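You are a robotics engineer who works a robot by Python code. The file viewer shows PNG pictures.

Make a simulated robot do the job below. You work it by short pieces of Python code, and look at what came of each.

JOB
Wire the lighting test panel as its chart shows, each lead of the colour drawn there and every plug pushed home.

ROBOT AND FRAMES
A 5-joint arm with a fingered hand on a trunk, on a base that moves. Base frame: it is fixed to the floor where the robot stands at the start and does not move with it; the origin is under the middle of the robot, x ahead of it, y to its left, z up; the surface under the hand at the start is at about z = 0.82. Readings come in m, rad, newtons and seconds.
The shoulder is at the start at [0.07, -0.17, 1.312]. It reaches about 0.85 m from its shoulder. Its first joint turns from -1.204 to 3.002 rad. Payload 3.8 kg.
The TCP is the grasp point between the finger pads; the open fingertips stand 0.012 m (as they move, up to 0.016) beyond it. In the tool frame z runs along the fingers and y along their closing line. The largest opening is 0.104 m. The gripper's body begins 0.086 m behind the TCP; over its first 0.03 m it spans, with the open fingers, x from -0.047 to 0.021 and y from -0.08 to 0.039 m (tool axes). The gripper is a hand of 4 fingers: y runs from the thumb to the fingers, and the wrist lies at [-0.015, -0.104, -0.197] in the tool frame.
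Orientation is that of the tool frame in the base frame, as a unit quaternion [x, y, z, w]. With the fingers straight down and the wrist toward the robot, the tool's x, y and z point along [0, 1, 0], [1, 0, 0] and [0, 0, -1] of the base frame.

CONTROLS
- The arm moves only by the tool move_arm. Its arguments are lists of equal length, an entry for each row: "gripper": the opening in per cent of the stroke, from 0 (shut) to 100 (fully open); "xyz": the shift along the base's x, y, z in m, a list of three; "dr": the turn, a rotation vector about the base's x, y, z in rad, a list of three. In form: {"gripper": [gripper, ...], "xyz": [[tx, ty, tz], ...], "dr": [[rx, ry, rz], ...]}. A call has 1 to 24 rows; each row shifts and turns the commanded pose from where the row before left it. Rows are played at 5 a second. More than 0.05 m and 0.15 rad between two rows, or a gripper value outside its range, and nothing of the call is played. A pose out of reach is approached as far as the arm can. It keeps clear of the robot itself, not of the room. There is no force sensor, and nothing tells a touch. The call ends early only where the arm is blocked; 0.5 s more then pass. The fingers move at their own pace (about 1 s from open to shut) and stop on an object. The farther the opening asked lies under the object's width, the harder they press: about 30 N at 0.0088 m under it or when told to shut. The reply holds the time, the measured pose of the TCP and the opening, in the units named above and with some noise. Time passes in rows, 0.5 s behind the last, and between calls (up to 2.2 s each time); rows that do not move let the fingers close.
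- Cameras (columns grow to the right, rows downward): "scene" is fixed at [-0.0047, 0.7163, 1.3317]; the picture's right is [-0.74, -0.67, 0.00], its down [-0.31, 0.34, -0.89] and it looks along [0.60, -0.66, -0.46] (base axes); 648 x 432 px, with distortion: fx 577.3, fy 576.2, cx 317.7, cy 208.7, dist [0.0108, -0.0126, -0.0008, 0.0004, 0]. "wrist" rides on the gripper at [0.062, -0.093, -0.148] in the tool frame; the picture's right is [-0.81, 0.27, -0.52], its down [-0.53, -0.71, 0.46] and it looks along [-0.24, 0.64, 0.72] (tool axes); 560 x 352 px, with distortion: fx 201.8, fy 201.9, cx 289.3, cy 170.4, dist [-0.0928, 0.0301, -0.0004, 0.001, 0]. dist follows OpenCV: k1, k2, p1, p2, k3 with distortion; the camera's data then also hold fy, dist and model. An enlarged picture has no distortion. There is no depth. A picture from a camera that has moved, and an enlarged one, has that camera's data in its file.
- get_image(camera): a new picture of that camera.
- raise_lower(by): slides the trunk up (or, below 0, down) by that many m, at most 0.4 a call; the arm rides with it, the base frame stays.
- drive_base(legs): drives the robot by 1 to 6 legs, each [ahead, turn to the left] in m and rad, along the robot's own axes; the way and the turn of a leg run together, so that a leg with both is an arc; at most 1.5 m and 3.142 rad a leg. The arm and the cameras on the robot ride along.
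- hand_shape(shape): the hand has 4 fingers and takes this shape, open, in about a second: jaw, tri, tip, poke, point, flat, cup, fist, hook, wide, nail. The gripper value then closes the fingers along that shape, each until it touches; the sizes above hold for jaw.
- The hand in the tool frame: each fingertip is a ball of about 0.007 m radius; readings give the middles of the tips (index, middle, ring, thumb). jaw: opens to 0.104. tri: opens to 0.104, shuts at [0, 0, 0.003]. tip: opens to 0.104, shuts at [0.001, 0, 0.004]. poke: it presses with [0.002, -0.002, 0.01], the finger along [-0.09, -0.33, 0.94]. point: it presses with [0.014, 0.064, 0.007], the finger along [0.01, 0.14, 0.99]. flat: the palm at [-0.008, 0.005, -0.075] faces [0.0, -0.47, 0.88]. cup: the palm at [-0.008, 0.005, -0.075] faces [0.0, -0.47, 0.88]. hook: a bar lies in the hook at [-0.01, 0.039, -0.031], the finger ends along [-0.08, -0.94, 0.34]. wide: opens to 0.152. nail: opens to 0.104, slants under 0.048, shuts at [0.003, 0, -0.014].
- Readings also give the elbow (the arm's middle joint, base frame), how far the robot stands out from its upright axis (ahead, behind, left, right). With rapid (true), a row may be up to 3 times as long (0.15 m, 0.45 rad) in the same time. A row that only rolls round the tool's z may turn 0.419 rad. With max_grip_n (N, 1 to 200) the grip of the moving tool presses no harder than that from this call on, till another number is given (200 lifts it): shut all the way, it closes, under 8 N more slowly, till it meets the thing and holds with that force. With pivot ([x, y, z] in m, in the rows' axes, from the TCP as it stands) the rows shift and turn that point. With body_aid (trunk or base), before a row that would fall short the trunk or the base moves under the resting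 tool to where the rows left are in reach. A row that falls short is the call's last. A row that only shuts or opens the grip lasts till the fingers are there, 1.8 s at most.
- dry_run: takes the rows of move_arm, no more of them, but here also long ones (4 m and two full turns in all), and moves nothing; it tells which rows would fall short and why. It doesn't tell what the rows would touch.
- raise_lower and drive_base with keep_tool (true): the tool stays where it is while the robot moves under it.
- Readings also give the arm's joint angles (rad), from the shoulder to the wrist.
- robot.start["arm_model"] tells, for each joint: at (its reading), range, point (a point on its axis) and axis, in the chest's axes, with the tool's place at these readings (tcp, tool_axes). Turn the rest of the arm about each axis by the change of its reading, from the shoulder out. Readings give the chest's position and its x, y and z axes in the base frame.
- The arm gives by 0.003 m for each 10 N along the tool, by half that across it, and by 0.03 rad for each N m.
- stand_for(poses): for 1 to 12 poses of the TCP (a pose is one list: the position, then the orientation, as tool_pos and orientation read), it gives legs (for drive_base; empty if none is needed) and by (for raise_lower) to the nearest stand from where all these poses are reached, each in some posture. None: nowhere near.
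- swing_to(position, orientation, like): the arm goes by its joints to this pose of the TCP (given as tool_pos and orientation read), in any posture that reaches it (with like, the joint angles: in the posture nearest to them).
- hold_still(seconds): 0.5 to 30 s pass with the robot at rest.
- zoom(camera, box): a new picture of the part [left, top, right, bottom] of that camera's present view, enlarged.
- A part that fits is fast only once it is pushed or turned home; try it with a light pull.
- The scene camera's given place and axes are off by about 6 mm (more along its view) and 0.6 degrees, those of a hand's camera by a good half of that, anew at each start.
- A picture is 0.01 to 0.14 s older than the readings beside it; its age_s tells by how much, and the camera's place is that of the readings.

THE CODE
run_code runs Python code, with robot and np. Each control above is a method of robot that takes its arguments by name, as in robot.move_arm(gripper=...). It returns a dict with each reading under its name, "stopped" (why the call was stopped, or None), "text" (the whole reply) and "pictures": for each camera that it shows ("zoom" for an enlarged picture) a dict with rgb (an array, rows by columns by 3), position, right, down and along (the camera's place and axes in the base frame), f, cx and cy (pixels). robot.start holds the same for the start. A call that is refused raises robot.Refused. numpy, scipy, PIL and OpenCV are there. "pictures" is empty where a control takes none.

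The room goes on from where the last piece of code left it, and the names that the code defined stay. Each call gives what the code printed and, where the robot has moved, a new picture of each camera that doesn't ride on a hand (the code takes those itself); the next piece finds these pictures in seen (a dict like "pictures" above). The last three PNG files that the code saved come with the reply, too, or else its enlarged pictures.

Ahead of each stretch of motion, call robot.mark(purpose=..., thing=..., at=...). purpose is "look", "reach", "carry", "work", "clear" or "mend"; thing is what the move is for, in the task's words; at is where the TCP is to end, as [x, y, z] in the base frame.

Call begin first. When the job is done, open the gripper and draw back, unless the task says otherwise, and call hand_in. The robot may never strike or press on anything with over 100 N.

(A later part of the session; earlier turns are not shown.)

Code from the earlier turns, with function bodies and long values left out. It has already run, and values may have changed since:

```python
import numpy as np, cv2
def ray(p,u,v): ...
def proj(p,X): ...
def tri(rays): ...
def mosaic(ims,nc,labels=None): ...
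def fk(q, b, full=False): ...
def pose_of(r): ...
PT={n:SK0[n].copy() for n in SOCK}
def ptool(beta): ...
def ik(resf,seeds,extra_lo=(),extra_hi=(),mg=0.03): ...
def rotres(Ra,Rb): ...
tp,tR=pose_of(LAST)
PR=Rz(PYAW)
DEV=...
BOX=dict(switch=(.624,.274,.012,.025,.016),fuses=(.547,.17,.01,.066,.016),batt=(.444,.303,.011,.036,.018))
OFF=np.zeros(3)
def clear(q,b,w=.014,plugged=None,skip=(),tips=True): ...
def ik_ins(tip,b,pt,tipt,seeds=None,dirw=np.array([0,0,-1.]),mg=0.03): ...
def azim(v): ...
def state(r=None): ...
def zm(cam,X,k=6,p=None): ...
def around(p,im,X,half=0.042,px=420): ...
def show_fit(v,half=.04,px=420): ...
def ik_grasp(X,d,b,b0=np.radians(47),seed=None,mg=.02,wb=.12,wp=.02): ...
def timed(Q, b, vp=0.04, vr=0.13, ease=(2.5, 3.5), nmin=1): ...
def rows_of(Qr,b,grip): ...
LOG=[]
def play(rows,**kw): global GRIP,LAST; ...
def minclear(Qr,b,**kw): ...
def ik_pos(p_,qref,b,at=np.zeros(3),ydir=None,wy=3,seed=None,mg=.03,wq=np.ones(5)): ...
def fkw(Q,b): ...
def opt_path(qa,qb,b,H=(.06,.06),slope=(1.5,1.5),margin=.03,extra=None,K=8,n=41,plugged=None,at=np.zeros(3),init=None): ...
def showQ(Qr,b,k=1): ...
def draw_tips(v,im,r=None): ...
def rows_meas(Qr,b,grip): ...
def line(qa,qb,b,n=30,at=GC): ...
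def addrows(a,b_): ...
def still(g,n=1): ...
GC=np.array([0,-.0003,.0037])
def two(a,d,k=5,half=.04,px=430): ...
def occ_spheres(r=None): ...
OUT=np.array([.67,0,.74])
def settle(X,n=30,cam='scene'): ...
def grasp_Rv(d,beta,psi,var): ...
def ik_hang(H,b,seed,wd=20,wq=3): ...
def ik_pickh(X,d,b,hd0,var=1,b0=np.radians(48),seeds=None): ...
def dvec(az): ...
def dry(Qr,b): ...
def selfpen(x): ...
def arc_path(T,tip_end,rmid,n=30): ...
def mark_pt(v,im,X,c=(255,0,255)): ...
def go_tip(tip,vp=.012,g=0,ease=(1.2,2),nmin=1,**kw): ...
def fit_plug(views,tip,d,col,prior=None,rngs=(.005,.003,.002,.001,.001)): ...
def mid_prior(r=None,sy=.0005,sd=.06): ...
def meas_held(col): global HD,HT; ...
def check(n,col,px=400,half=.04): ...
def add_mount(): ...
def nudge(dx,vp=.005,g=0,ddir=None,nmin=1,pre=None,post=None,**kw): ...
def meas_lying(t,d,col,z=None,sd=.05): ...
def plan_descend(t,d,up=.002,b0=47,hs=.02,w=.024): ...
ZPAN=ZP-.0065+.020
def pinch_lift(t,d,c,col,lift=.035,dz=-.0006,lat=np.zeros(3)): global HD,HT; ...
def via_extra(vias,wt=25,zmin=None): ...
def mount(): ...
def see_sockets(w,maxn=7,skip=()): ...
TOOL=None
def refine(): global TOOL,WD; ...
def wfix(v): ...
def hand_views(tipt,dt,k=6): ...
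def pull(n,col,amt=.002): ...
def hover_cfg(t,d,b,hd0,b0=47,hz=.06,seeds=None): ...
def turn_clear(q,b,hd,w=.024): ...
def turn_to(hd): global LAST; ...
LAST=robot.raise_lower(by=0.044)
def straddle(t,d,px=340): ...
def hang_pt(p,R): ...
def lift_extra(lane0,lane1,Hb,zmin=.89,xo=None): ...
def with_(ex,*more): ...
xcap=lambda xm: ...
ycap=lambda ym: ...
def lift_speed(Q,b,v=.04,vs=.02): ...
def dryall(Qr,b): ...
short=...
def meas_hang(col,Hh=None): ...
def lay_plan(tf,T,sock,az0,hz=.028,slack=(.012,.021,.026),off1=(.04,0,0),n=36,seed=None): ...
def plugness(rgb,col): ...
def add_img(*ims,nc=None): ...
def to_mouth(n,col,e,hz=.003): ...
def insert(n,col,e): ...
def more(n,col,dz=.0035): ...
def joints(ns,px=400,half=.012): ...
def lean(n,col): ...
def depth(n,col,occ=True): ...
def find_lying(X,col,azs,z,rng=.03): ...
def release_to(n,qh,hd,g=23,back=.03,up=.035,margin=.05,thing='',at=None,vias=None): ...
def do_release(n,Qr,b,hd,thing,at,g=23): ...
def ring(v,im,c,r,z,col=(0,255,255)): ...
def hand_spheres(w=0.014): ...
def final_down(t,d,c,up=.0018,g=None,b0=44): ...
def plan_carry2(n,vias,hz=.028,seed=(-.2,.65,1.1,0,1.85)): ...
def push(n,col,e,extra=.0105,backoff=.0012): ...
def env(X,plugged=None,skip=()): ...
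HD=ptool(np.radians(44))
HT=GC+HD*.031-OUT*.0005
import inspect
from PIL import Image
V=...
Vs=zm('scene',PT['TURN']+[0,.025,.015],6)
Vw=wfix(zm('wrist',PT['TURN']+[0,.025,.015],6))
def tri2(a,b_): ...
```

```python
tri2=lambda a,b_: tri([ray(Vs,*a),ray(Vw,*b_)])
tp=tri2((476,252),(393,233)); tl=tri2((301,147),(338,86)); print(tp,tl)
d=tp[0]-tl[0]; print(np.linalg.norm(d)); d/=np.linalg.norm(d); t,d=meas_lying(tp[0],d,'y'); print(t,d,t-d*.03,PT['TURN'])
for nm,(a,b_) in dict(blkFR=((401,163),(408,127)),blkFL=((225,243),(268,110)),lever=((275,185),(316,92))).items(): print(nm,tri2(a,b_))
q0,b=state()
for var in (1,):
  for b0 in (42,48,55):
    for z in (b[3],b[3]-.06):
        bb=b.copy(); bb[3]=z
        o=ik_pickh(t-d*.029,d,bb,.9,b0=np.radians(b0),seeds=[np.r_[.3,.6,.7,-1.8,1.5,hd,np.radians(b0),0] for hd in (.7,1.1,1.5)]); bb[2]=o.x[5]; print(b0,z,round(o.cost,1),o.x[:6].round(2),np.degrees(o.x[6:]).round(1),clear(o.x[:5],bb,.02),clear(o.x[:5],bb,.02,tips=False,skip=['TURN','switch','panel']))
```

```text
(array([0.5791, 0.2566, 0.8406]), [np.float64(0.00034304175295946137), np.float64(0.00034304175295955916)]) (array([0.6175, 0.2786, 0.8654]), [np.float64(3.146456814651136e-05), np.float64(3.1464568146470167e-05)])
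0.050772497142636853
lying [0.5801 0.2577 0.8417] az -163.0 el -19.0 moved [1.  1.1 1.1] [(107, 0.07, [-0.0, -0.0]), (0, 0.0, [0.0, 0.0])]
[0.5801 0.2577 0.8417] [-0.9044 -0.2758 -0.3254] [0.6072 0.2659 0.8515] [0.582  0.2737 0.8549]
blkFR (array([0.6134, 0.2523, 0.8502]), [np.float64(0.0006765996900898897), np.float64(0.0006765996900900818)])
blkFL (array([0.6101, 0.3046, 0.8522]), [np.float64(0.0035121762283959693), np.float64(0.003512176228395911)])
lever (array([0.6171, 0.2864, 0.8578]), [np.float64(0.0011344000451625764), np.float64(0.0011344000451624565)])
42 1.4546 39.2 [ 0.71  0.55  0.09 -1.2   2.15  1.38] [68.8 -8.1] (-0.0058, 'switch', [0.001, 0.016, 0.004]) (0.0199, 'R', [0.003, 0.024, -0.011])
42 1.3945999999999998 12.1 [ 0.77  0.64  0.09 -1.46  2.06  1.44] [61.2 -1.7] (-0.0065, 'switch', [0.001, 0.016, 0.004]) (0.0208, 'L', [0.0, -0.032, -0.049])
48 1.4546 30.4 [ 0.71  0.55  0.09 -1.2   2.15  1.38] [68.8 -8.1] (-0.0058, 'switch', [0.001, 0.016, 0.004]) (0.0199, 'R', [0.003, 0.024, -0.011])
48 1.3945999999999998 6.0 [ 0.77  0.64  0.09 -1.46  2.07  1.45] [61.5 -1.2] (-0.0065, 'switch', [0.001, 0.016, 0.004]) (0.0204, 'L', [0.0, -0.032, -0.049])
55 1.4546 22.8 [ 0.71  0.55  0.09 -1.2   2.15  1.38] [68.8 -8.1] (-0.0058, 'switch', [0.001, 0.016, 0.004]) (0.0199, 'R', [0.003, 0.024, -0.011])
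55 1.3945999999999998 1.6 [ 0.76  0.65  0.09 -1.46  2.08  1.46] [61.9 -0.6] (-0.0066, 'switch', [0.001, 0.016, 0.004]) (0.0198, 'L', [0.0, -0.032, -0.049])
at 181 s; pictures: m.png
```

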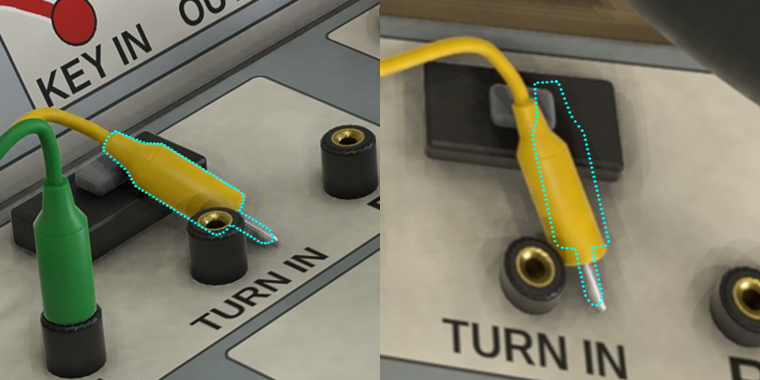

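```python
d=tp[0]-tl[0]; d/=np.linalg.norm(d); t=tp[0]
V=[zm('scene',t-d*.026,6),wfix(zm('wrist',t-d*.026,6))]; V[1]['ss']=.0004; V[1]['wt']=.7
t,d,info=fit_plug(V,t,d,'y',None,rngs=(.003,.002,.001,.001)); print(t,d,azim(d),np.degrees(np.arcsin(d[2])),info); Y1=(t.copy(),d.copy())
ims=[]
for v in V:
    im=v['rgb'].copy(); x,y,a,bb_,hh=BOX['switch']
    for sx in(-1,1):
        for sy in(-1,1):
            for z in (ZPAN,ZPAN+.012):
                X=np.array([x,y,0])+OFF*[1,1,0]+PR@[sx*a,sy*bb_,0]+[0,0,z]; u=proj(v,X); cv2.circle(im,tuple(u.astype(int).tolist()),2,(255,0,255),-1)
    v2=dict(v); v2['rgb']=im; ims.append(show_fit(v2,.055,520))
Image.fromarray(mosaic(ims,2)).save('m.png'); print(OFF)
def ik_pk(X,d,b,b0,wpsi=.15):
    def f(x):
        p,R=fk(x[:5],(b[0],b[1],x[5],b[3]))
        return np.r_[(p+R@GC-X)*1000,rotres(R,grasp_Rv(d,x[6],x[7],1))*200,(x[6]-b0)/.07,x[7]/wpsi,(x[5]-.9)/2]
    return ik(f,[np.r_[.3,.6,.7,-1.8,1.5,hd,b0,0] for hd in (1.1,1.5)],[-.8,.5,-.5],[2.2,1.3,.5],mg=.06)
for dy in (0,.1,.2):
  for dz in (0,-.06,-.12,-.18):
    bb=b.copy(); bb[3]+=dz; bb[1]+=dy
    o=ik_pk(t-d*.029,d,bb,np.radians(50)); bb[2]=o.x[5]; print(dy,dz,round(o.cost,1),o.x[:6].round(2),np.degrees(o.x[6:]).round(1),clear(o.x[:5],bb,.02),clear(o.x[:5],bb,.02,tips=False,skip=['TURN','switch','panel']))
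```

```text
[0.579  0.2566 0.8405] [-0.7511 -0.4333 -0.4981] -150.0222692440617 -29.873244361986245 [(107, 0.06, [0.0, -0.0]), (120, 0.09, [-0.2, -0.1])]
[-0.0022  0.0011  0.0019]
0 0 0.4 [ 0.65  0.6   0.11 -1.21  1.95  1.47] [52.7 -4.8] (-0.0056, 'switch', [0.001, 0.016, 0.004]) (0.0138, 'L', [0.0, -0.03, -0.041])
0 -0.06 0.0 [ 0.52  0.59  0.63 -1.68  1.95  1.4 ] [50.  -0.1] (-0.005, 'switch', [0.001, 0.016, 0.004]) (0.0105, 'L', [0.0, -0.03, -0.041])
0 -0.12 0.0 [ 0.48  0.6   0.93 -1.92  1.91  1.35] [50.  -0.1] (-0.005, 'switch', [0.001, 0.016, 0.004]) (0.0105, 'L', [0.0, -0.03, -0.041])
0 -0.18 3.2 [ 0.62  0.39  1.18 -1.95  1.59  1.04] [ 52.2 -21.3] (-0.0084, 'switch', [0.002, 0.02, -0.003]) (0.0246, 'L', [0.0, -0.026, -0.017])
0.1 0 0.0 [ 0.36  0.54  0.68 -1.54  1.95  1.29] [50.  -0.1] (-0.005, 'switch', [0.001, 0.016, 0.004]) (0.0105, 'L', [0.0, -0.03, -0.041])
0.1 -0.06 0.0 [ 0.31  0.55  1.01 -1.8   1.91  1.22] [50.  -0.1] (-0.005, 'switch', [0.001, 0.016, 0.004]) (0.0104, 'L', [0.0, -0.03, -0.041])
0.1 -0.12 0.4 [ 0.35  0.52  1.27 -1.95  1.76  1.1 ] [51.1 -7.2] (-0.0059, 'switch', [0.001, 0.016, 0.004]) (0.0154, 'L', [0.0, -0.03, -0.041])
0.1 -0.18 5.1 [ 0.52  0.31  1.39 -1.95  1.44  0.81] [ 54.8 -25.5] (-0.0097, 'switch', [0.002, 0.02, -0.003]) (0.0234, 'R', [-0.028, 0.025, -0.037])
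0.2 0 0.0 [ 0.19  0.54  0.95 -1.59  1.89  1.13] [50.  -0.1] (-0.005, 'switch', [0.001, 0.016, 0.004]) (0.0104, 'L', [0.0, -0.03, -0.041])
0.2 -0.06 0.0 [ 0.17  0.56  1.22 -1.82  1.84  1.07] [50. -0.] (-0.005, 'switch', [0.001, 0.016, 0.004]) (0.0104, 'L', [0.0, -0.03, -0.041])
0.2 -0.12 0.3 [ 0.23  0.53  1.44 -1.95  1.69  0.95] [51.4 -6.5] (-0.0058, 'switch', [0.001, 0.016, 0.004]) (0.0149, 'L', [0.0, -0.03, -0.041])
0.2 -0.18 5.3 [ 0.44  0.31  1.54 -1.95  1.35  0.66] [ 56.6 -23.9] (-0.0091, 'switch', [0.002, 0.02, -0.003]) (0.0228, 'R', [-0.028, 0.025, -0.037])
at 181 s; pictures: m.png
```

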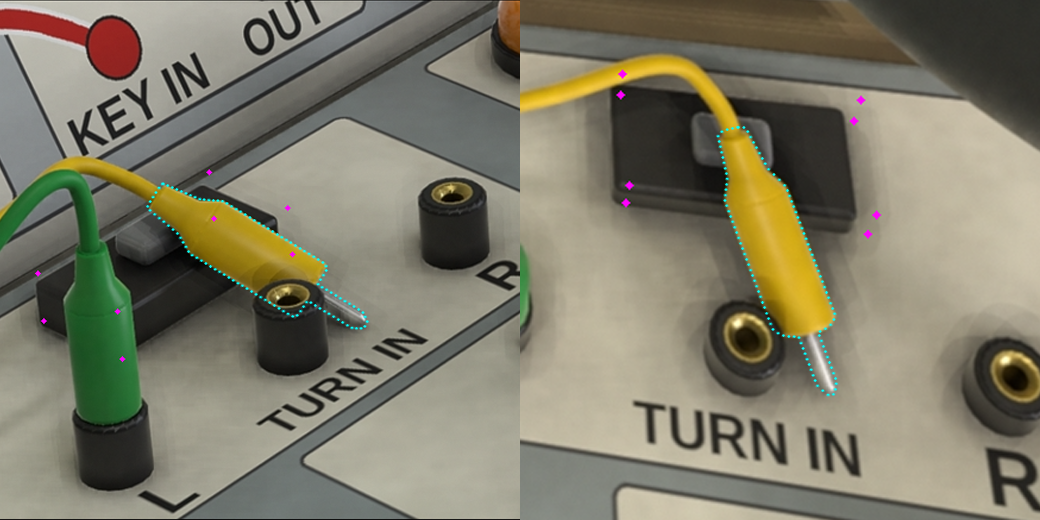

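```python
BOX['switch']=(0.626,0.2755,0.0115,0.024,0.0095); DEV['lever']=(0.626,0.276,0.008,0.0145)
t,d=Y1; upv=np.array([0,0,1.])-d*d[2]; upv/=np.linalg.norm(upv)
hd_=ptool(np.radians(52)); ht_=GC+hd_*.031
HD0,HT0=HD.copy(),HT.copy(); HD,HT=hd_,ht_
for z in (1.4546,1.42,1.40):
    bb=b.copy(); bb[3]=z
    o=ik_pk(t-d*.031+upv*.001,d,bb,np.radians(47),.03); b1=bb.copy(); b1[2]=o.x[5]; print(z,'grasp',round(o.cost,1),o.x[:6].round(2),np.degrees(o.x[6:]).round(1),clear(o.x[:5],b1,.02))
    for hd in (.907,1.15,1.4):
        bb[2]=hd
        o=ik_hang(np.array([.45,.082,.875]),bb,np.array([-.8,1.6,1.65,.65,2.1]),wd=10,wq=1); p,R=fk(o.x,bb); o2=ik_ins(PT['TURN']-[0,0,.0134],bb,HD,HT,[np.array([0,.3,1.1,-.3,1.4])])
        print('  ',hd,'T1',round(o.cost,1),o.x.round(2),(R@HD).round(2),'TURN',round(o2.cost,1),o2.x.round(2),clear(o2.x,bb,.012,skip=['TURN']))
Image.fromarray(seen['scene']['rgb'][:20,:20]).save('m.png')
```

```text
1.4546 grasp 1.8 [ 0.61  0.63  0.12 -1.24  2.03  1.53] [54.3 -0.7] (0.0002, 'TURN', [0.0, -0.017, 0.003])
   0.907 T1 0.0 [-0.77  1.63  1.64  0.77  2.1 ] [ 0.  0. -1.] TURN 0.0 [ 0.11  0.25  1.   -0.08  1.41] (0.0133, 'R', [-0.028, 0.025, -0.037])
   1.15 T1 0.3 [-0.95  1.74  1.37  1.26  1.85] [-0.01  0.   -1.  ] TURN 0.0 [-0.08  0.49  1.03  0.04  1.7 ] (0.0148, 'R', [-0.027, 0.016, -0.039])
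   1.4 T1 4.7 [-1.01  1.51  1.17  1.65  1.73] [-0.26  0.09 -0.96] TURN 0.0 [-0.26  0.68  0.83  0.4   1.91] (0.018, 'R', [-0.026, -0.002, -0.043])
1.42 grasp 0.1 [ 0.67  0.66  0.12 -1.38  1.92  1.52] [47.8 -0.1] (0.0004, 'TURN', [0.0, -0.017, 0.003])
   0.907 T1 0.0 [-0.74  1.73  1.62  0.9   2.12] [-0.  0. -1.] TURN 0.0 [ 0.05  0.27  1.21 -0.22  1.45] (0.0132, 'R', [-0.028, 0.025, -0.037])
   1.15 T1 0.5 [-0.98  1.9   1.36  1.4   1.78] [-0.02  0.   -1.  ] TURN 0.0 [-0.16  0.55  1.23 -0.08  1.76] (0.015, 'R', [-0.027, 0.016, -0.039])
   1.4 T1 8.8 [-1.01  1.58  1.23  1.78  1.71] [-0.38  0.08 -0.92] TURN 0.0 [-0.37  0.78  0.99  0.36  1.98] (0.0187, 'R', [-0.026, -0.002, -0.043])
1.4 grasp 0.0 [ 0.59  0.62  0.44 -1.61  1.91  1.44] [47. -0.] (0.0004, 'TURN', [0.0, -0.017, 0.003])
   0.907 T1 0.1 [-0.72  1.79  1.61  0.97  2.13] [-0.  0. -1.] TURN 0.0 [ 0.03  0.29  1.31 -0.3   1.46] (0.0132, 'R', [-0.028, 0.025, -0.037])
   1.15 T1 0.7 [-0.99  1.99  1.37  1.49  1.73] [-0.04  0.   -1.  ] TURN 0.0 [-0.2   0.59  1.32 -0.14  1.8 ] (0.0151, 'R', [-0.027, 0.016, -0.039])
   1.4 T1 12.2 [-1.01  1.62  1.27  1.86  1.71] [-0.46  0.05 -0.89] TURN 0.0 [-0.42  0.83  1.06  0.36  2.02] (0.0194, 'R', [-0.026, -0.002, -0.043])
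at 181 s; pictures: m.png
```

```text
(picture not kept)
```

```python
q0,b=state(); bb=b.copy(); bb[3]=1.405
o=ik_pk(t-d*.031+upv*.001,d,bb,np.radians(48),.03); qg=o.x[:5]; bb[2]=o.x[5]; pg,Rg=fk(qg,bb); qh=ik_pos(pg+[0,0,.065],qg,bb,ydir=Rg[:,1],wy=4,mg=.05); print(o.x.round(3),qh,fk(qh,bb)[0],np.degrees(rotres(fk(qh,bb)[1],Rg)))
b1=bb.copy(); b1[2]=b[2]; print('sweep',turn_clear(qh,b1,bb[2]),fk(qh,b1)[0])
# the other order: turn first (hand high), then the arm
print('high sweep',turn_clear(q0,b1,bb[2]),fk(q0,bb)[0])
Q=opt_path(q0,qh,bb,H=(0,.06),slope=(0,1.2),margin=.05,extra=lambda t,Q,p,R:selfpen(Q)*60); Qr=timed(Q,bb,.045,.145,(2,3)); showQ(Qr,bb,3); print(len(Qr),minclear(Qr,bb,w=.024))
Q=opt_path(q0,qh,b1,H=(0,0),slope=(0,0),margin=.05,extra=lambda t,Q,p,R:selfpen(Q)*60); Qr2=timed(Q,b1,.045,.145,(2,3)); showQ(Qr2,b1,3); print(len(Qr2),minclear(Qr2,b1,w=.024))
```

```text
[ 0.58   0.61   0.444 -1.592  1.924  1.437  0.838 -0.   ] [ 0.6762  0.6671  0.4575 -1.8217  1.7562] [0.6027 0.2699 0.9254] [-5.1027  8.4704 -0.5352]
sweep (0.0097, 'chart', [0.066, -0.103, -0.16]) [ 0.6568 -0.0706  0.9254]
high sweep (0.1959, 'LEFT', [0.001, 0.018, 0.004]) [0.2827 0.5987 1.1018]
[[ 0.314  0.587  1.084  0.35   0.206  1.826 -1.367  1.203]
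 [ 0.403  0.539  1.042  0.432  0.347  1.649 -1.647  1.274]
 [ 0.479  0.478  1.014  0.512  0.461  1.404 -1.846  1.354]
 [ 0.547  0.402  0.994  0.585  0.57   1.097 -1.957  1.454]
 [ 0.599  0.313  0.967  0.65   0.666  0.711 -1.939  1.612]
 [ 0.603  0.27   0.925  0.676  0.667  0.458 -1.822  1.756]]
18 (17, 18, (0.0337, 'L', [0.0, -0.019, 0.003]))
[[ 0.551  0.368  1.096  0.328  0.162  1.856 -1.284  1.188]
 [ 0.598  0.29   1.036  0.384  0.293  1.692 -1.547  1.278]
 [ 0.633  0.197  0.987  0.451  0.403  1.439 -1.756  1.38 ]
 [ 0.653  0.095  0.953  0.52   0.504  1.115 -1.875  1.5  ]
 [ 0.659 -0.016  0.931  0.607  0.61   0.708 -1.881  1.655]
 [ 0.657 -0.071  0.925  0.676  0.667  0.458 -1.822  1.756]]
17 (16, 17, (0.0113, 'chart', [0.066, -0.103, -0.16]))
at 181 s; pictures: none, as the robot has not moved
```

```python
robot.mark(purpose='mend',thing='yellow plug that slipped and lies beside TURN IN',at=[float(x) for x in pg])
LAST=robot.raise_lower(by=float(1.405-b[3])); turn_to(bb[2]); q0,b=state()
o=ik_grasp(t-d*.031+upv*.001,d,b,np.radians(48),seed=qg,mg=.03); qg=o.x[:5]; pg,Rg=fk(qg,b); qh=ik_pos(pg+[0,0,.06],qg,b,ydir=Rg[:,1],wy=4,mg=.05); print(o.cost,o.x.round(3))
Q=opt_path(q0,qh,b,H=(0,.05),slope=(0,1.2),margin=.05,extra=lambda t,Q,p,R:selfpen(Q)*60); Qr=timed(Q,b,.045,.145,(2,3)); tx=dryall(Qr,b); mc=minclear(Qr,b,w=.024); print(tx,mc)
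if 'every row' in tx and mc[2][0]>.02:
    play(rows_meas(Qr,b,[0,20,20,20])); refine()
    V=[zm('scene',t-d*.026,6),wfix(zm('wrist',t-d*.026,6))]; V[1]['ss']=.0004; V[1]['wt']=.7
    for v in V: v['occ']=occ_spheres()
    t2,d2,info=fit_plug(V,t,d,'y',None,rngs=(.003,.002,.001,.001)); print(t2-t,d2,info); Image.fromarray(mosaic([show_fit(v,.055,420) for v in V],2)).save('m.png')
```

```text
t 184.3 stop None p [0.2787 0.6009 1.1014] w 0.0 q [ 0.321  0.147  1.868 -1.253  1.18 ] b [ 0.0012 -0.0006  1.4454  1.406 ] model err [ 0.5  0.2 -1. ] [-2.6 -0.6 -0.1]
0.00298379971050836 [ 0.595  0.615  0.405 -1.576  1.918  0.829  0.   ]
every row is in reach (17, 18, (0.0308, 'L', [0.0, -0.019, 0.003]))
t 190.4 stop None p [0.6008 0.2705 0.921 ] w 0.0192 q [ 0.686  0.668  0.412 -1.791  1.761] b [ 0.0008 -0.0002  1.4447  1.406 ] model err [-0.8  1.   0.7] [ 0.7 -0.1  0.4]
refine ['TURN'] cost 0.6 tool-reading mm [ 1.3  0.3 -0.1]
[ 0.0008 -0.0007 -0.0007] [-0.7407 -0.4413 -0.5065] [(106, 0.08, [-0.0, 0.0]), (114, 0.05, [0.1, -0.0])]
at 190 s; pictures: scene, m.png
```

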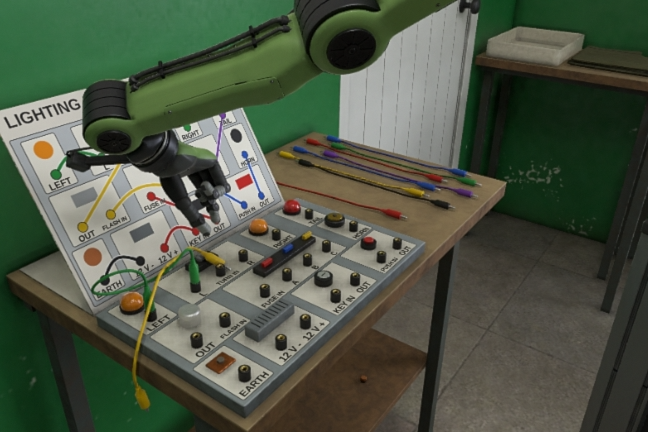

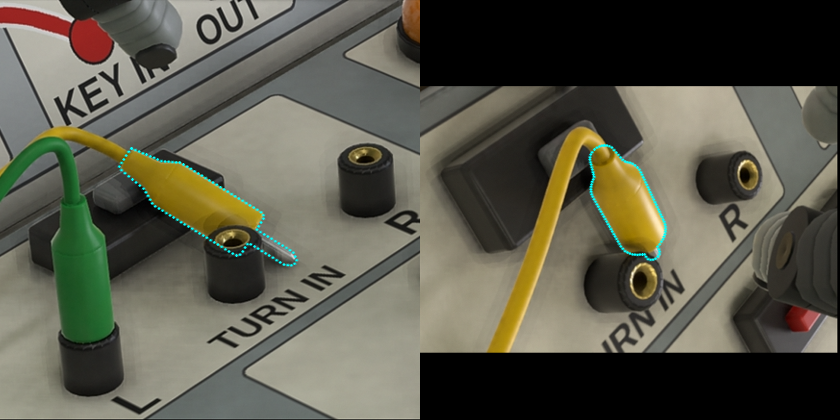

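```python
t=(t+t2)/2; d=d+d2; d/=np.linalg.norm(d); upv=np.array([0,0,1.])-d*d[2]; upv/=np.linalg.norm(upv)
q0,b=state(); corr=TOOL[0]-pose_of(LAST)[0]; X=t-d*.031+upv*.0015-corr*.7
o=ik_grasp(X,d,b,np.radians(48),seed=qg,mg=.03); q1=o.x[:5]; p1,R1=fk(q1,b); qa=ik_pos(X+[0,0,.02],q1,b,at=GC,ydir=R1[:,1],wy=8); print(o.cost,np.degrees(o.x[5:]),np.degrees(rotres(fk(qa,b)[1],R1)))
Qr=timed(np.r_[line(q0,qa,b,20),line(qa,q1,b,12)[1:]],b,[.02,.018,.008],.1,(1.5,2)); tx=dryall(Qr,b); print(tx,[clear(q,b,.0192)[:2] for q in Qr])
def straddle2(t,d,s=.031,px=380):
    refine(); p,R=TOOL; T_=np.array([p+R@np.array(LAST['fingertips'][i]) for i in (0,3)]); c=T_.mean(0)-(t-d*s); y=np.cross([0,0,1.],d); y/=np.linalg.norm(y); u=np.cross(d,y)
    print('centre along/side/up mm',(np.array([c@d,c@y,c@u])*1000).round(1),'tips',T_,'w',LAST['width']); two(t,d,px=px); return c
if 'every row' in tx:
    play(rows_meas(Qr,b,20)); c=straddle2(t,d)
```

```text
0.01581980421389231 [46.8131  0.0408] [-1.8051  2.9366 -0.0359]
every row is in reach [(0.0328, 'L'), (0.0297, 'L'), (0.021, 'L'), (0.0158, 'L'), (0.0051, 'TURN'), (0.0002, 'TURN'), (-0.0006, 'TURN')]
t 191.9 stop None p [0.6031 0.2687 0.8617] w 0.0194 q [ 0.593  0.62   0.405 -1.576  1.904] b [-0.0007 -0.0005  1.4447  1.4049] model err [-0.1  1.3  1.3] [ 3.  -0.9  0.8]
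refine [] cost 0.7 tool-reading mm [ 1.  -0.8  0.8]
centre along/side/up mm [-1.6  1.1  2.9] tips [[0.6122 0.2529 0.8593]
 [0.5938 0.2848 0.8588]] w 0.0194
at 192 s; pictures: scene, m.png
```

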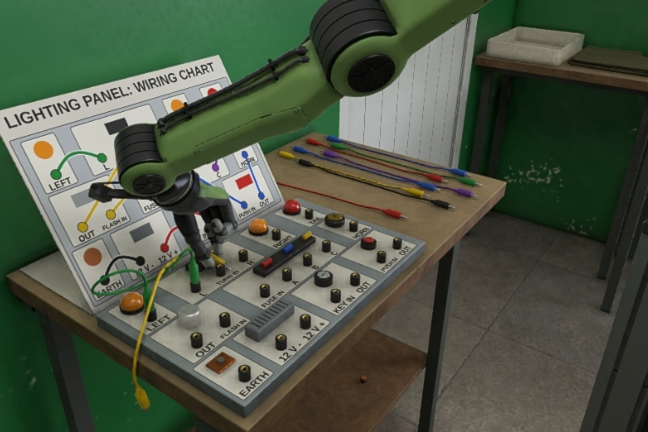

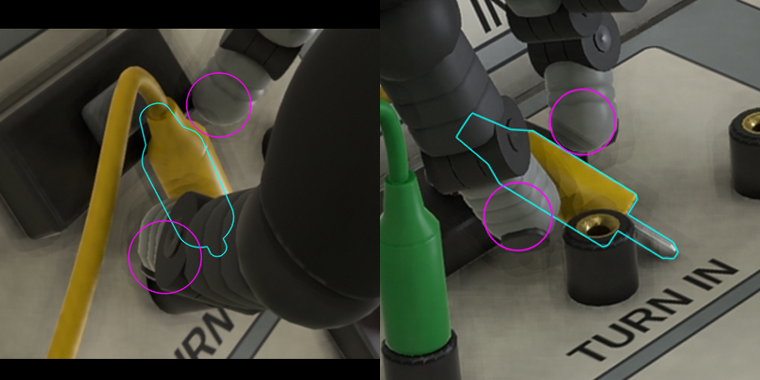

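```python
y=np.cross([0,0,1.],d); y/=np.linalg.norm(y); dx=d*.0012-y*.0008-upv*.002
play(addrows(dict(gripper=[20.],xyz=[dx.tolist()],dr=[[0.,0,0]]),still(0)),max_grip_n=6)
p,R=pose_of(LAST); HT=R.T@(t-p); HD=R.T@d
def grip_info():
    ft=np.array(LAST['fingertips']); i,t_=ft[0],ft[3]; print('t',LAST['time_s'],'w %.4f'%LAST['width'],(i*1000).round(1),(t_*1000).round(1),'gap %.1f'%(np.linalg.norm(i-t_)*1000),'dOUT %.1f'%((i-t_)@OUT*1000))
grip_info(); V=meas_held('y'); Image.fromarray(mosaic([around(v,draw_tips(v,v['rgb'].copy()),v['_pose'][0]-v['_pose'][1]*.028,.03,450) for v in V]+[show_fit(v,.03,450) for v in V],2)).save('m.png')
```

```text
t 193.2 stop None p [0.6035 0.2654 0.8626] w 0.0129 q [ 0.583  0.62   0.419 -1.581  1.913] b [-0.0012 -0.0013  1.4444  1.407 ] model err [0.3 0.2 0.5] [1.6 2.2 2.4]
t 193.2 w 0.0129 [ 0.1 15.1  3.4] [-0.1 -9.7  2.3] gap 24.8 dOUT 0.9
refine [] cost 0.3 tool-reading mm [ 0.5  0.5 -0.2]
held [-0.0182  0.0033  0.0279] [-0.7817  0.0053  0.6236] beta 51.4 out 8.2 s 29.8 y 0.4 [(15, 0.15, [0.2, -0.2]), (11, 0.21, [-0.1, 0.0])]
at 194 s; pictures: scene, m.png
```

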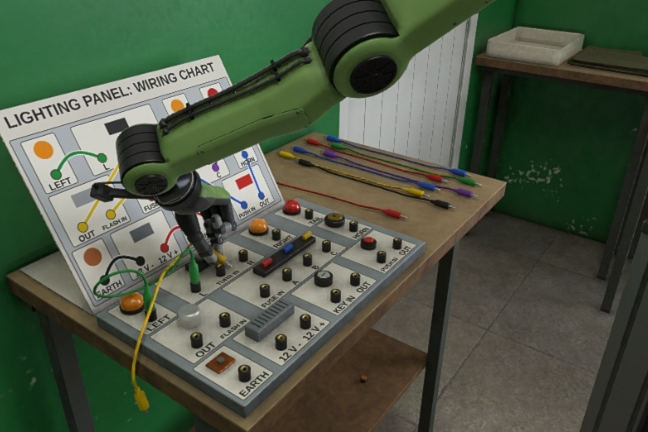

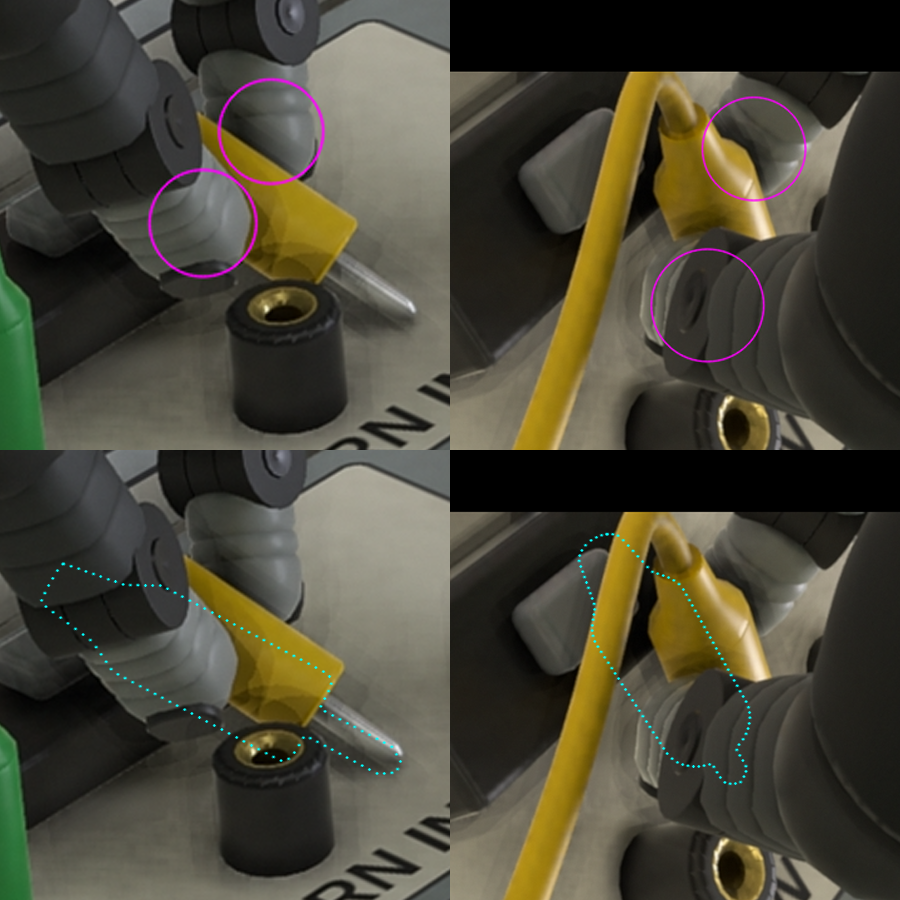

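```python
ft=np.array(LAST['fingertips']); m=(ft[0]+ft[3])/2; HD=ptool(np.radians(47)); HT=m+HD*.031+OUT*.001
V=meas_held('y'); V=meas_held('y'); print(V[0]['_pose'])
Image.fromarray(mosaic([show_fit(v,.035,450) for v in V],2)).save('m.png')
```

```text
refine [] cost 0.2 tool-reading mm [ 0.5  0.4 -0.2]
held [-0.0195  0.0036  0.0264] [-0.6795  0.02    0.7334] beta 42.8 out 1.7 s 30.5 y 0.3 [(46, 0.05, [-0.5, 0.6]), (58, 0.09, [0.2, -0.0])]
refine [] cost 0.2 tool-reading mm [ 0.5  0.4 -0.2]
held [-0.0193  0.004   0.0265] [-0.6748  0.0316  0.7373] beta 42.5 out 1.7 s 30.5 y 0.3 [(46, 0.04, [-0.6, 0.6]), (59, 0.13, [0.2, -0.0])]
(array([0.585 , 0.2504, 0.8403]), array([-0.6907, -0.4429, -0.5716]))
at 194 s; pictures: m.png
```

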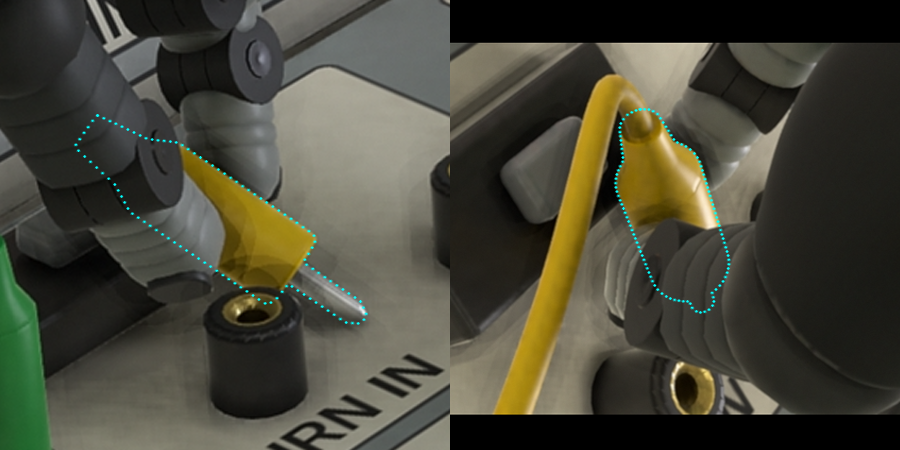

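```python
q0,b=state(); p0,_=fk(q0,b); q1=ik_pos(p0+[-.004,0,.022],q0,b,mg=.04)
play(rows_of(timed(line(q0,q1,b),b,.01,.08,(2,1.5)),b,0)); grip_info(); V=meas_held('y'); print(V[0]['_pose'])
Image.fromarray(mosaic([show_fit(v,.035,450) for v in V],2)).save('m.png')
```

```text
t 195.6 stop None p [0.5955 0.2703 0.8806] w 0.0087 q [ 0.632  0.627  0.401 -1.674  1.895] b [0.     0.0008 1.4446 1.4059] model err [-0.8  0.  -0.5] [-1.8  0.3 -0.8]
t 195.6 w 0.0087 [ 1.  12.3  4.5] [ -0.2 -11.7   2.4] gap 24.1 dOUT 2.4
refine [] cost 0.5 tool-reading mm [ 0.7 -0.2  1.2]
held [-0.0188  0.003   0.0267] [-0.6636  0.0719  0.7447] beta 41.7 out 1.1 s 30.3 y 0.5 [(57, 0.06, [-0.3, 0.7]), (58, 0.17, [0.2, -0.1])]
(array([0.5752, 0.2557, 0.8608]), array([-0.7094, -0.4649, -0.5296]))
at 196 s; pictures: scene, m.png
```

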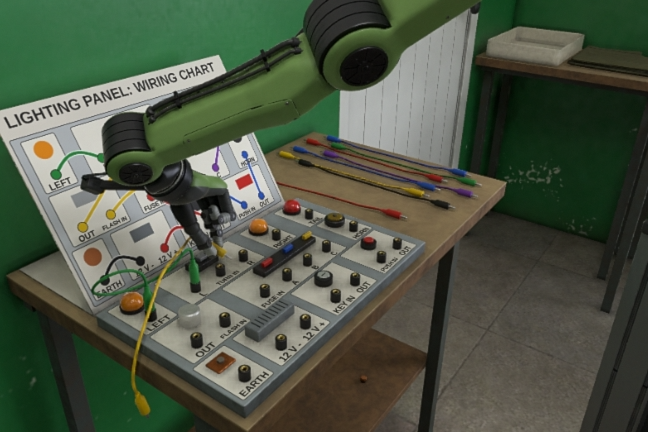

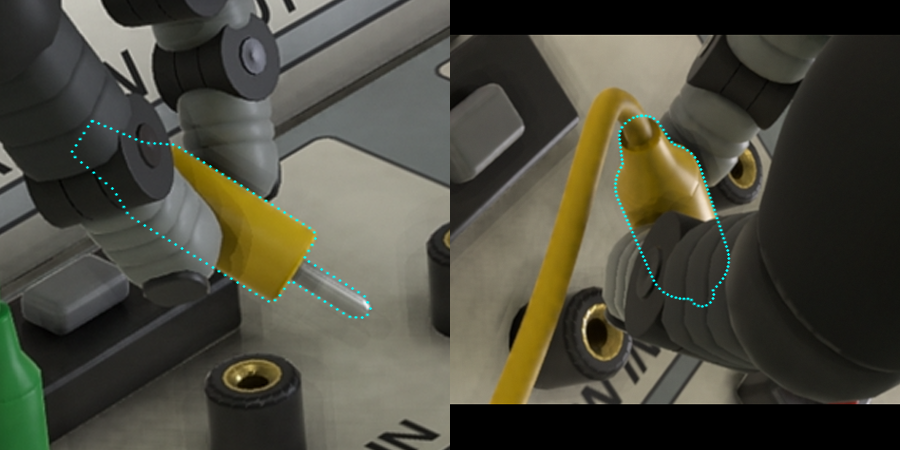

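```python
play(still(0,3),max_grip_n=10); grip_info(); V=meas_held('y'); print(V[0]['_pose'])
LAST=robot.hold_still(seconds=1.0); grip_info(); V=meas_held('y'); print(V[0]['_pose'])
Image.fromarray(mosaic([show_fit(v,.035,450) for v in V],2)).save('m.png')
```

```text
t 196.4 stop None p [0.5954 0.2703 0.8805] w 0.0092 q [ 0.632  0.627  0.401 -1.674  1.895] b [0.0001 0.0008 1.4447 1.4059] model err [-0.9 -0.1 -0.6] [-1.8  0.3 -0.9]
t 196.4 w 0.0092 [ 1.  12.3  4.5] [  1.1 -11.6   3.4] gap 23.9 dOUT 0.7
refine [] cost 0.5 tool-reading mm [ 0.7 -0.2  1.2]
held [-0.0188  0.0027  0.0266] [-0.6654  0.0591  0.7441] beta 41.8 out 0.3 s 30.2 y 0.6 [(58, 0.06, [-0.1, 0.7]), (54, 0.15, [0.2, -0.2])]
(array([0.5748, 0.2558, 0.8608]), array([-0.7169, -0.4545, -0.5287]))
t 197.4 w 0.0092 [ 1.  12.3  4.5] [  1.1 -11.6   3.4] gap 23.9 dOUT 0.7
refine [] cost 0.4 tool-reading mm [ 0.7 -0.2  1.1]
held [-0.0189  0.0026  0.0265] [-0.6676  0.0545  0.7425] beta 42.0 out 0.3 s 30.2 y 0.6 [(59, 0.06, [-0.1, 0.7]), (57, 0.16, [0.2, -0.2])]
(array([0.5747, 0.2559, 0.8608]), array([-0.7205, -0.4511, -0.5267]))
at 197 s; pictures: scene, m.png
```

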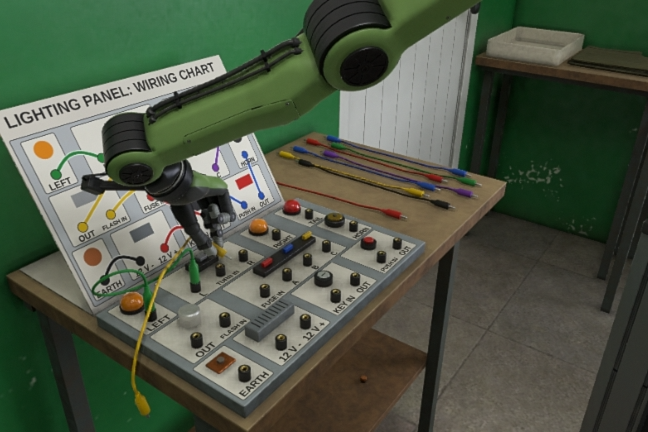

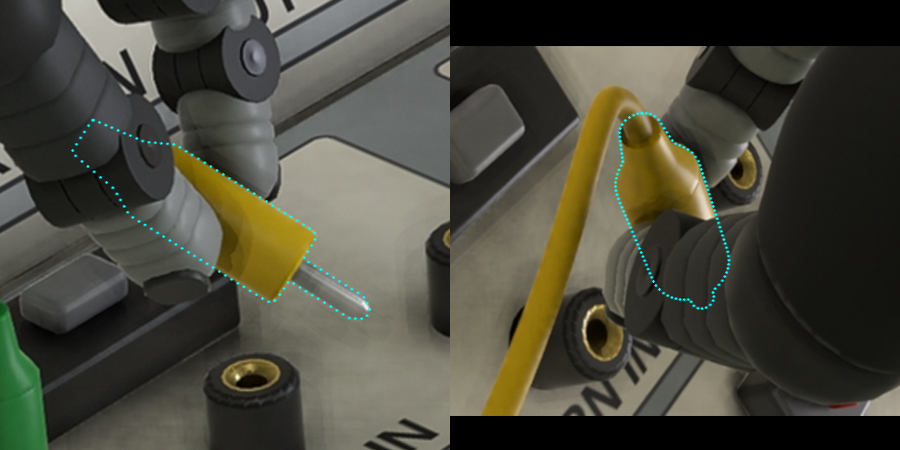

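```python
q0,b=state(); HD[1]=.02; HD/=np.linalg.norm(HD)
for sd in (np.array([0,.5,1.7,-.9,1.6]),q0):
    o=ik_hang(np.array([.512,.40,.885]),b,sd,wd=10,wq=1); p,R=fk(o.x,b); print(round(o.cost,1),o.x.round(2),p,(R@HD).round(2),R[:,1].round(2))
qH1=ik_hang(np.array([.512,.40,.885]),b,np.array([0,.5,1.7,-.9,1.6]),wd=10,wq=1).x
o=ik_hang(np.array([.45,.082,.875]),b,np.array([-1,1.6,1.25,1.7,1.7]),wd=10,wq=1); p,R=fk(o.x,b); print('T1',round(o.cost,1),o.x.round(2),p,(R@HD).round(2),R[:,1].round(2))
Q=opt_path(q0,qH1,b,H=(.08,0),slope=(2,0),margin=.05,extra=with_(short,lambda t,Q,p,R:selfpen(Q)*60))
Qr=timed(Q,b,[.025,.035,.03,.022,.016,.016],.12,(2,3)); pp,Rr,_=fkw(Qr,b); print(np.c_[pp,Qr,Rr@HD].round(2)[::2]); print(len(Qr),dryall(Qr,b),minclear(Qr,b))
Image.fromarray(seen['scene']['rgb'][:20,:20]).save('m.png')
```

```text
1.8 [-0.18  1.05  2.29 -1.86  2.52] [0.5242 0.3565 1.153 ] [ 0.1   0.03 -0.99] [ 0.89 -0.45  0.05]
45.5 [ 1.44  0.57  0.14 -1.93 -1.48] [0.5571 0.4318 1.1781] [ 0.67 -0.04 -0.74] [-0.66  0.38 -0.65]
T1 39.9 [-1.03  1.53  1.29  1.93  1.65] [0.4142 0.1162 1.1625] [-0.68 -0.   -0.73] [-0.48  0.78  0.41]
[[ 0.6   0.27  0.88  0.63  0.63  0.4  -1.67  1.9  -0.74 -0.42 -0.53]
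 [ 0.6   0.27  0.9   0.55  0.64  0.59 -1.78  1.92 -0.7  -0.44 -0.56]
 [ 0.61  0.28  0.93  0.39  0.67  0.97 -1.92  1.99 -0.59 -0.46 -0.67]
 [ 0.6   0.3   0.97  0.24  0.7   1.33 -1.97  2.08 -0.42 -0.44 -0.79]
 [ 0.59  0.32  1.01  0.12  0.75  1.64 -1.97  2.17 -0.26 -0.36 -0.9 ]
 [ 0.57  0.33  1.05  0.02  0.81  1.86 -1.96  2.26 -0.14 -0.27 -0.95]
 [ 0.56  0.34  1.08 -0.05  0.87  2.01 -1.94  2.34 -0.05 -0.18 -0.98]
 [ 0.55  0.35  1.11 -0.1   0.92  2.13 -1.91  2.4   0.01 -0.1  -1.  ]
 [ 0.53  0.35  1.13 -0.15  0.99  2.23 -1.88  2.47  0.06 -0.02 -1.  ]
 [ 0.53  0.36  1.15 -0.18  1.04  2.29 -1.86  2.52  0.09  0.03 -1.  ]]
20 every row is in reach (0, 20, (0.0144, 'L', [0.0, -0.025, -0.025]))
at 197 s; pictures: scene, m.png
```

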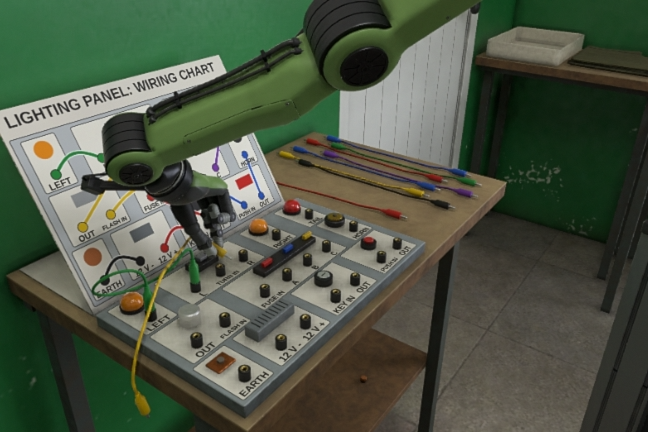

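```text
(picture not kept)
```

```python
robot.mark(purpose='mend',thing='yellow lead, lifted so that its hanging plug comes back over the panel',at=[float(x) for x in fk(qH1,b)[0]])
k=int(np.argmin(np.abs(fkw(Q,b)[0][:,2]-1.0))); QL=Q
Qr=timed(Q[:k+1],b,[.022,.028,.025],.12,(2,2)); play(rows_of(Qr,b,0)); grip_info(); V=meas_held('y')
Image.fromarray(mosaic([show_fit(v,.035,400) for v in V],2)).save('m.png'); add_img(zm('scene',np.array([.54,.42,.87]),2.5)['rgb'])
```

```text
t 199.6 stop None p [0.5911 0.3151 0.9993] w 0.0102 q [ 0.14   0.737  1.573 -1.969  2.154] b [0.0002 0.0009 1.4448 1.4059] model err [ 0.1 -1.4 -0.2] [-0.4 -0.3 -2. ]
t 199.6 w 0.0102 [ 0.9 11.5  3.7] [  0.8 -12.4   2.8] gap 23.9 dOUT 0.7
refine ['TURN', 'FUSE', 'A'] cost 0.4 tool-reading mm [ 0.5  0.8 -0.2]
held [-0.0225  0.002   0.0229] [-0.771   0.0681  0.6332] beta 50.6 out 0.3 s 30.6 y 0.4 [(44, 0.1, [-0.3, 0.0]), (66, 0.11, [0.1, 0.0])]
at 200 s; pictures: scene, m.png
```

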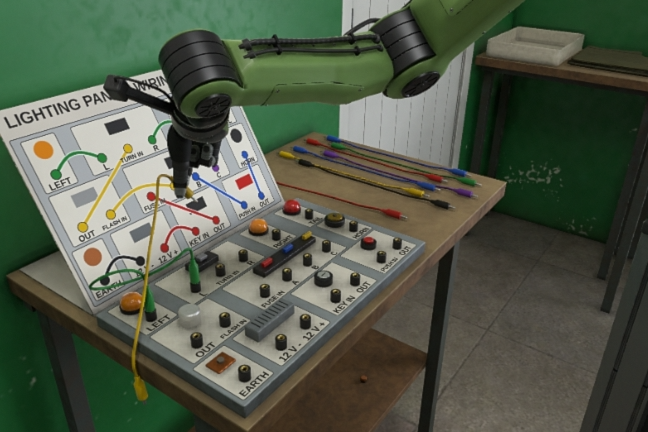

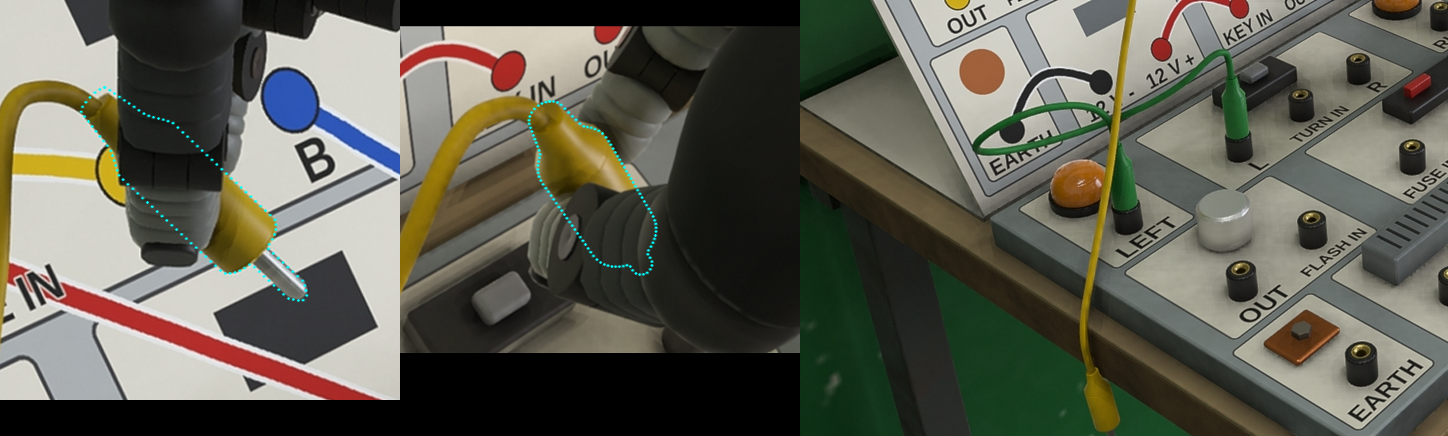

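```python
V=meas_held('y'); play(still(0,3),max_grip_n=14); grip_info(); V=meas_held('y')
Image.fromarray(mosaic([show_fit(v,.035,400) for v in V],2)).save('m.png')
```

```text
refine ['TURN', 'FUSE', 'A'] cost 0.5 tool-reading mm [ 0.5  0.7 -0.3]
held [-0.0225  0.0019  0.0227] [-0.7724  0.0651  0.6318] beta 50.7 out 0.2 s 30.5 y 0.4 [(43, 0.1, [-0.3, 0.0]), (66, 0.09, [0.1, 0.0])]
t 200.9 stop None p [0.5914 0.315  0.9996] w 0.0087 q [ 0.141  0.737  1.571 -1.97   2.152] b [0.0001 0.0009 1.4447 1.4059] model err [ 0.3 -1.1  0.2] [ 1.2  0.4 -1.3]
t 200.9 w 0.0087 [ 0.9 11.5  3.7] [  1.1 -11.6   2.9] gap 23.1 dOUT 0.5
refine ['TURN', 'FUSE', 'A'] cost 0.4 tool-reading mm [ 0.5  0.7 -0.2]
held [-0.023   0.0021  0.0226] [-0.7822  0.0565  0.6204] beta 51.6 out 0.2 s 30.9 y 0.4 [(45, 0.08, [-0.2, 0.0]), (67, 0.11, [0.1, 0.0])]
at 201 s; pictures: scene, m.png
```

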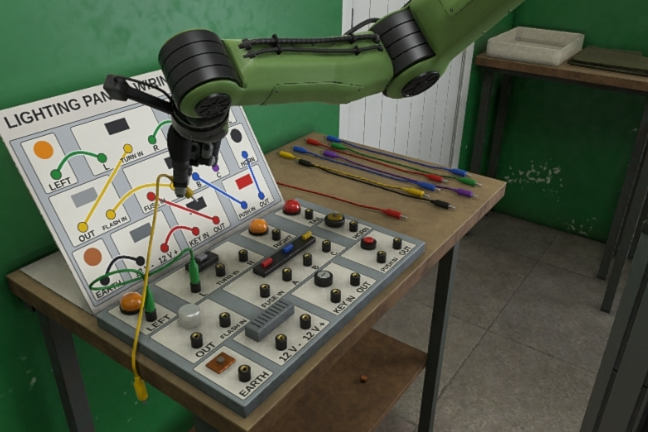

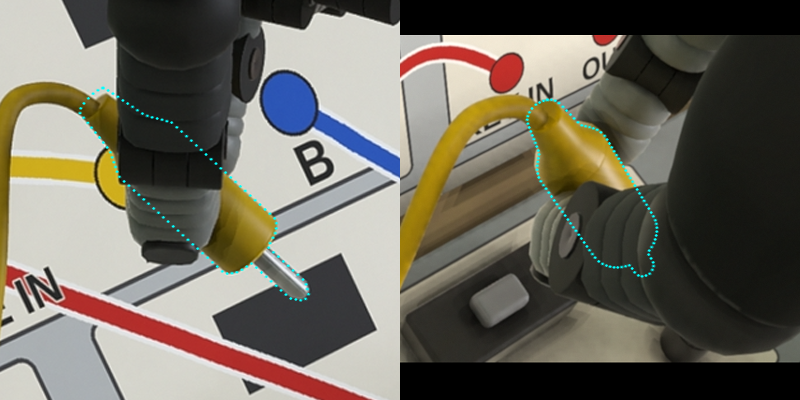

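```python
q0,b=state(); HD[1]=.03; HD/=np.linalg.norm(HD)
qH1=ik_hang(np.array([.512,.40,.885]),b,np.array([-.1,.9,2.1,-1.5,2.3]),wd=6,wq=1).x; p,R=fk(qH1,b); print(qH1,p,R@HD)
Q=opt_path(q0,qH1,b,H=(0,0),slope=(0,0),margin=.05,extra=with_(short,lambda t,Q,p,R:selfpen(Q)*60))
Qr=timed(Q,b,[.016,.014,.016,.016],.12,(2,3)); tx=dryall(Qr,b); print(len(Qr),tx,minclear(Qr,b))
if 'every row' in tx:
    play(rows_of(Qr,b,0),max_grip_n=18); grip_info(); Hh=hang_pt(*pose_of(LAST)); print(Hh,settle(Hh+[0,0,.03])); V=meas_held('y')
    Image.fromarray(mosaic([show_fit(v,.035,400) for v in V],2)).save('m.png'); add_img(zm('scene',np.array([.52,.41,.90]),2.5)['rgb'])
```

```text
[-0.2314  1.0594  2.3297 -1.8348  2.6783] [0.5149 0.3536 1.1508] [-0.0115 -0.0171 -0.9998]
15 every row is in reach (0, 15, (0.0906, 'L', [0.0, -0.014, 0.003]))
t 204.3 stop None p [0.5159 0.352  1.151 ] w 0.0002 q [-0.234  1.061  2.327 -1.834  2.677] b [0.     0.0007 1.4447 1.4059] model err [ 0.2 -0.7  1.1] [ 1.5  0.9 -0.9]
t 204.3 w 0.0002 [1.9 3.7 4.3] [-2.1 -3.7  2.5] gap 8.6 dOUT 4.0
[0.513  0.3985 0.8851] 2
refine ['FLASH', 'FOUT'] cost 0.9 tool-reading mm [0.2 0.9 0.5]
held [-0.0242  0.0008  0.0298] [-0.7203  0.0111  0.6936] beta 46.1 out 2.3 s 35.6 y 0.4 [(26, 0.32, [0.0, 0.0]), (4, 0.16, [-0.0, 0.0])]
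at 204 s; pictures: scene, m.png
```

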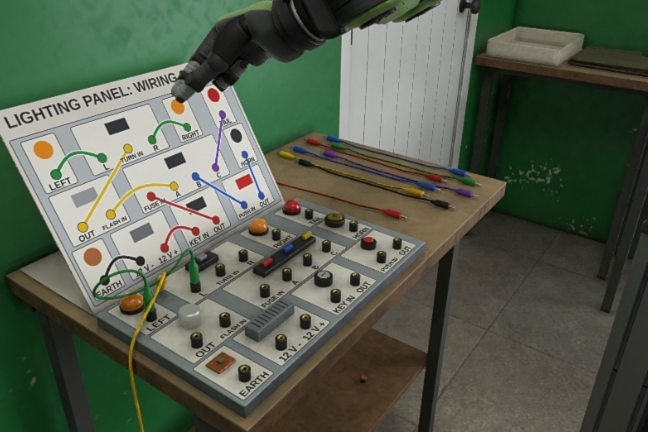

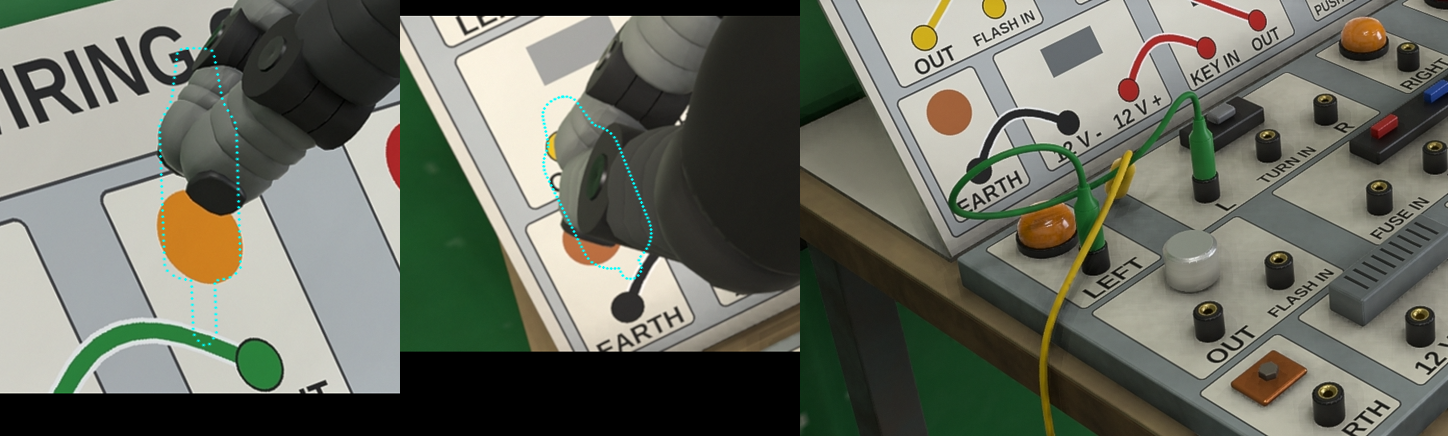

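```python
import os,glob
fl=sorted(glob.glob('*.png'),key=os.path.getmtime); print(os.getcwd(),len(fl),fl[:10],fl[-10:])
w=refine(); X=np.array([.61,.37,.87]); Vs=zm('scene',X,6); Vw=wfix(zm('wrist',X,5)); V3=zm('scene',np.array([.53,.46,.80]),2.5)
Image.fromarray(mosaic([Vs['rgb'],Vw['rgb'],V3['rgb'],w['rgb']],2)).save('m.png')
```

```text
/workdir/runs/start0 19 ['chart.png', 'panel.png', 'leads.png', 'chartA.png', 'chartB.png', 'plugsN.png', 'plugsF.png', 'w1.png', 'reach.png', 'wfar.png'] ['wfar.png', 'hand.png', 'handw.png', 'top.png', 'a.png', 'b.png', 'cal.png', 'w.png', 'm0.png', 'm.png']
refine ['FLASH', 'FOUT'] cost 0.9 tool-reading mm [0.2 0.8 0.5]
at 204 s; pictures: m.png
```

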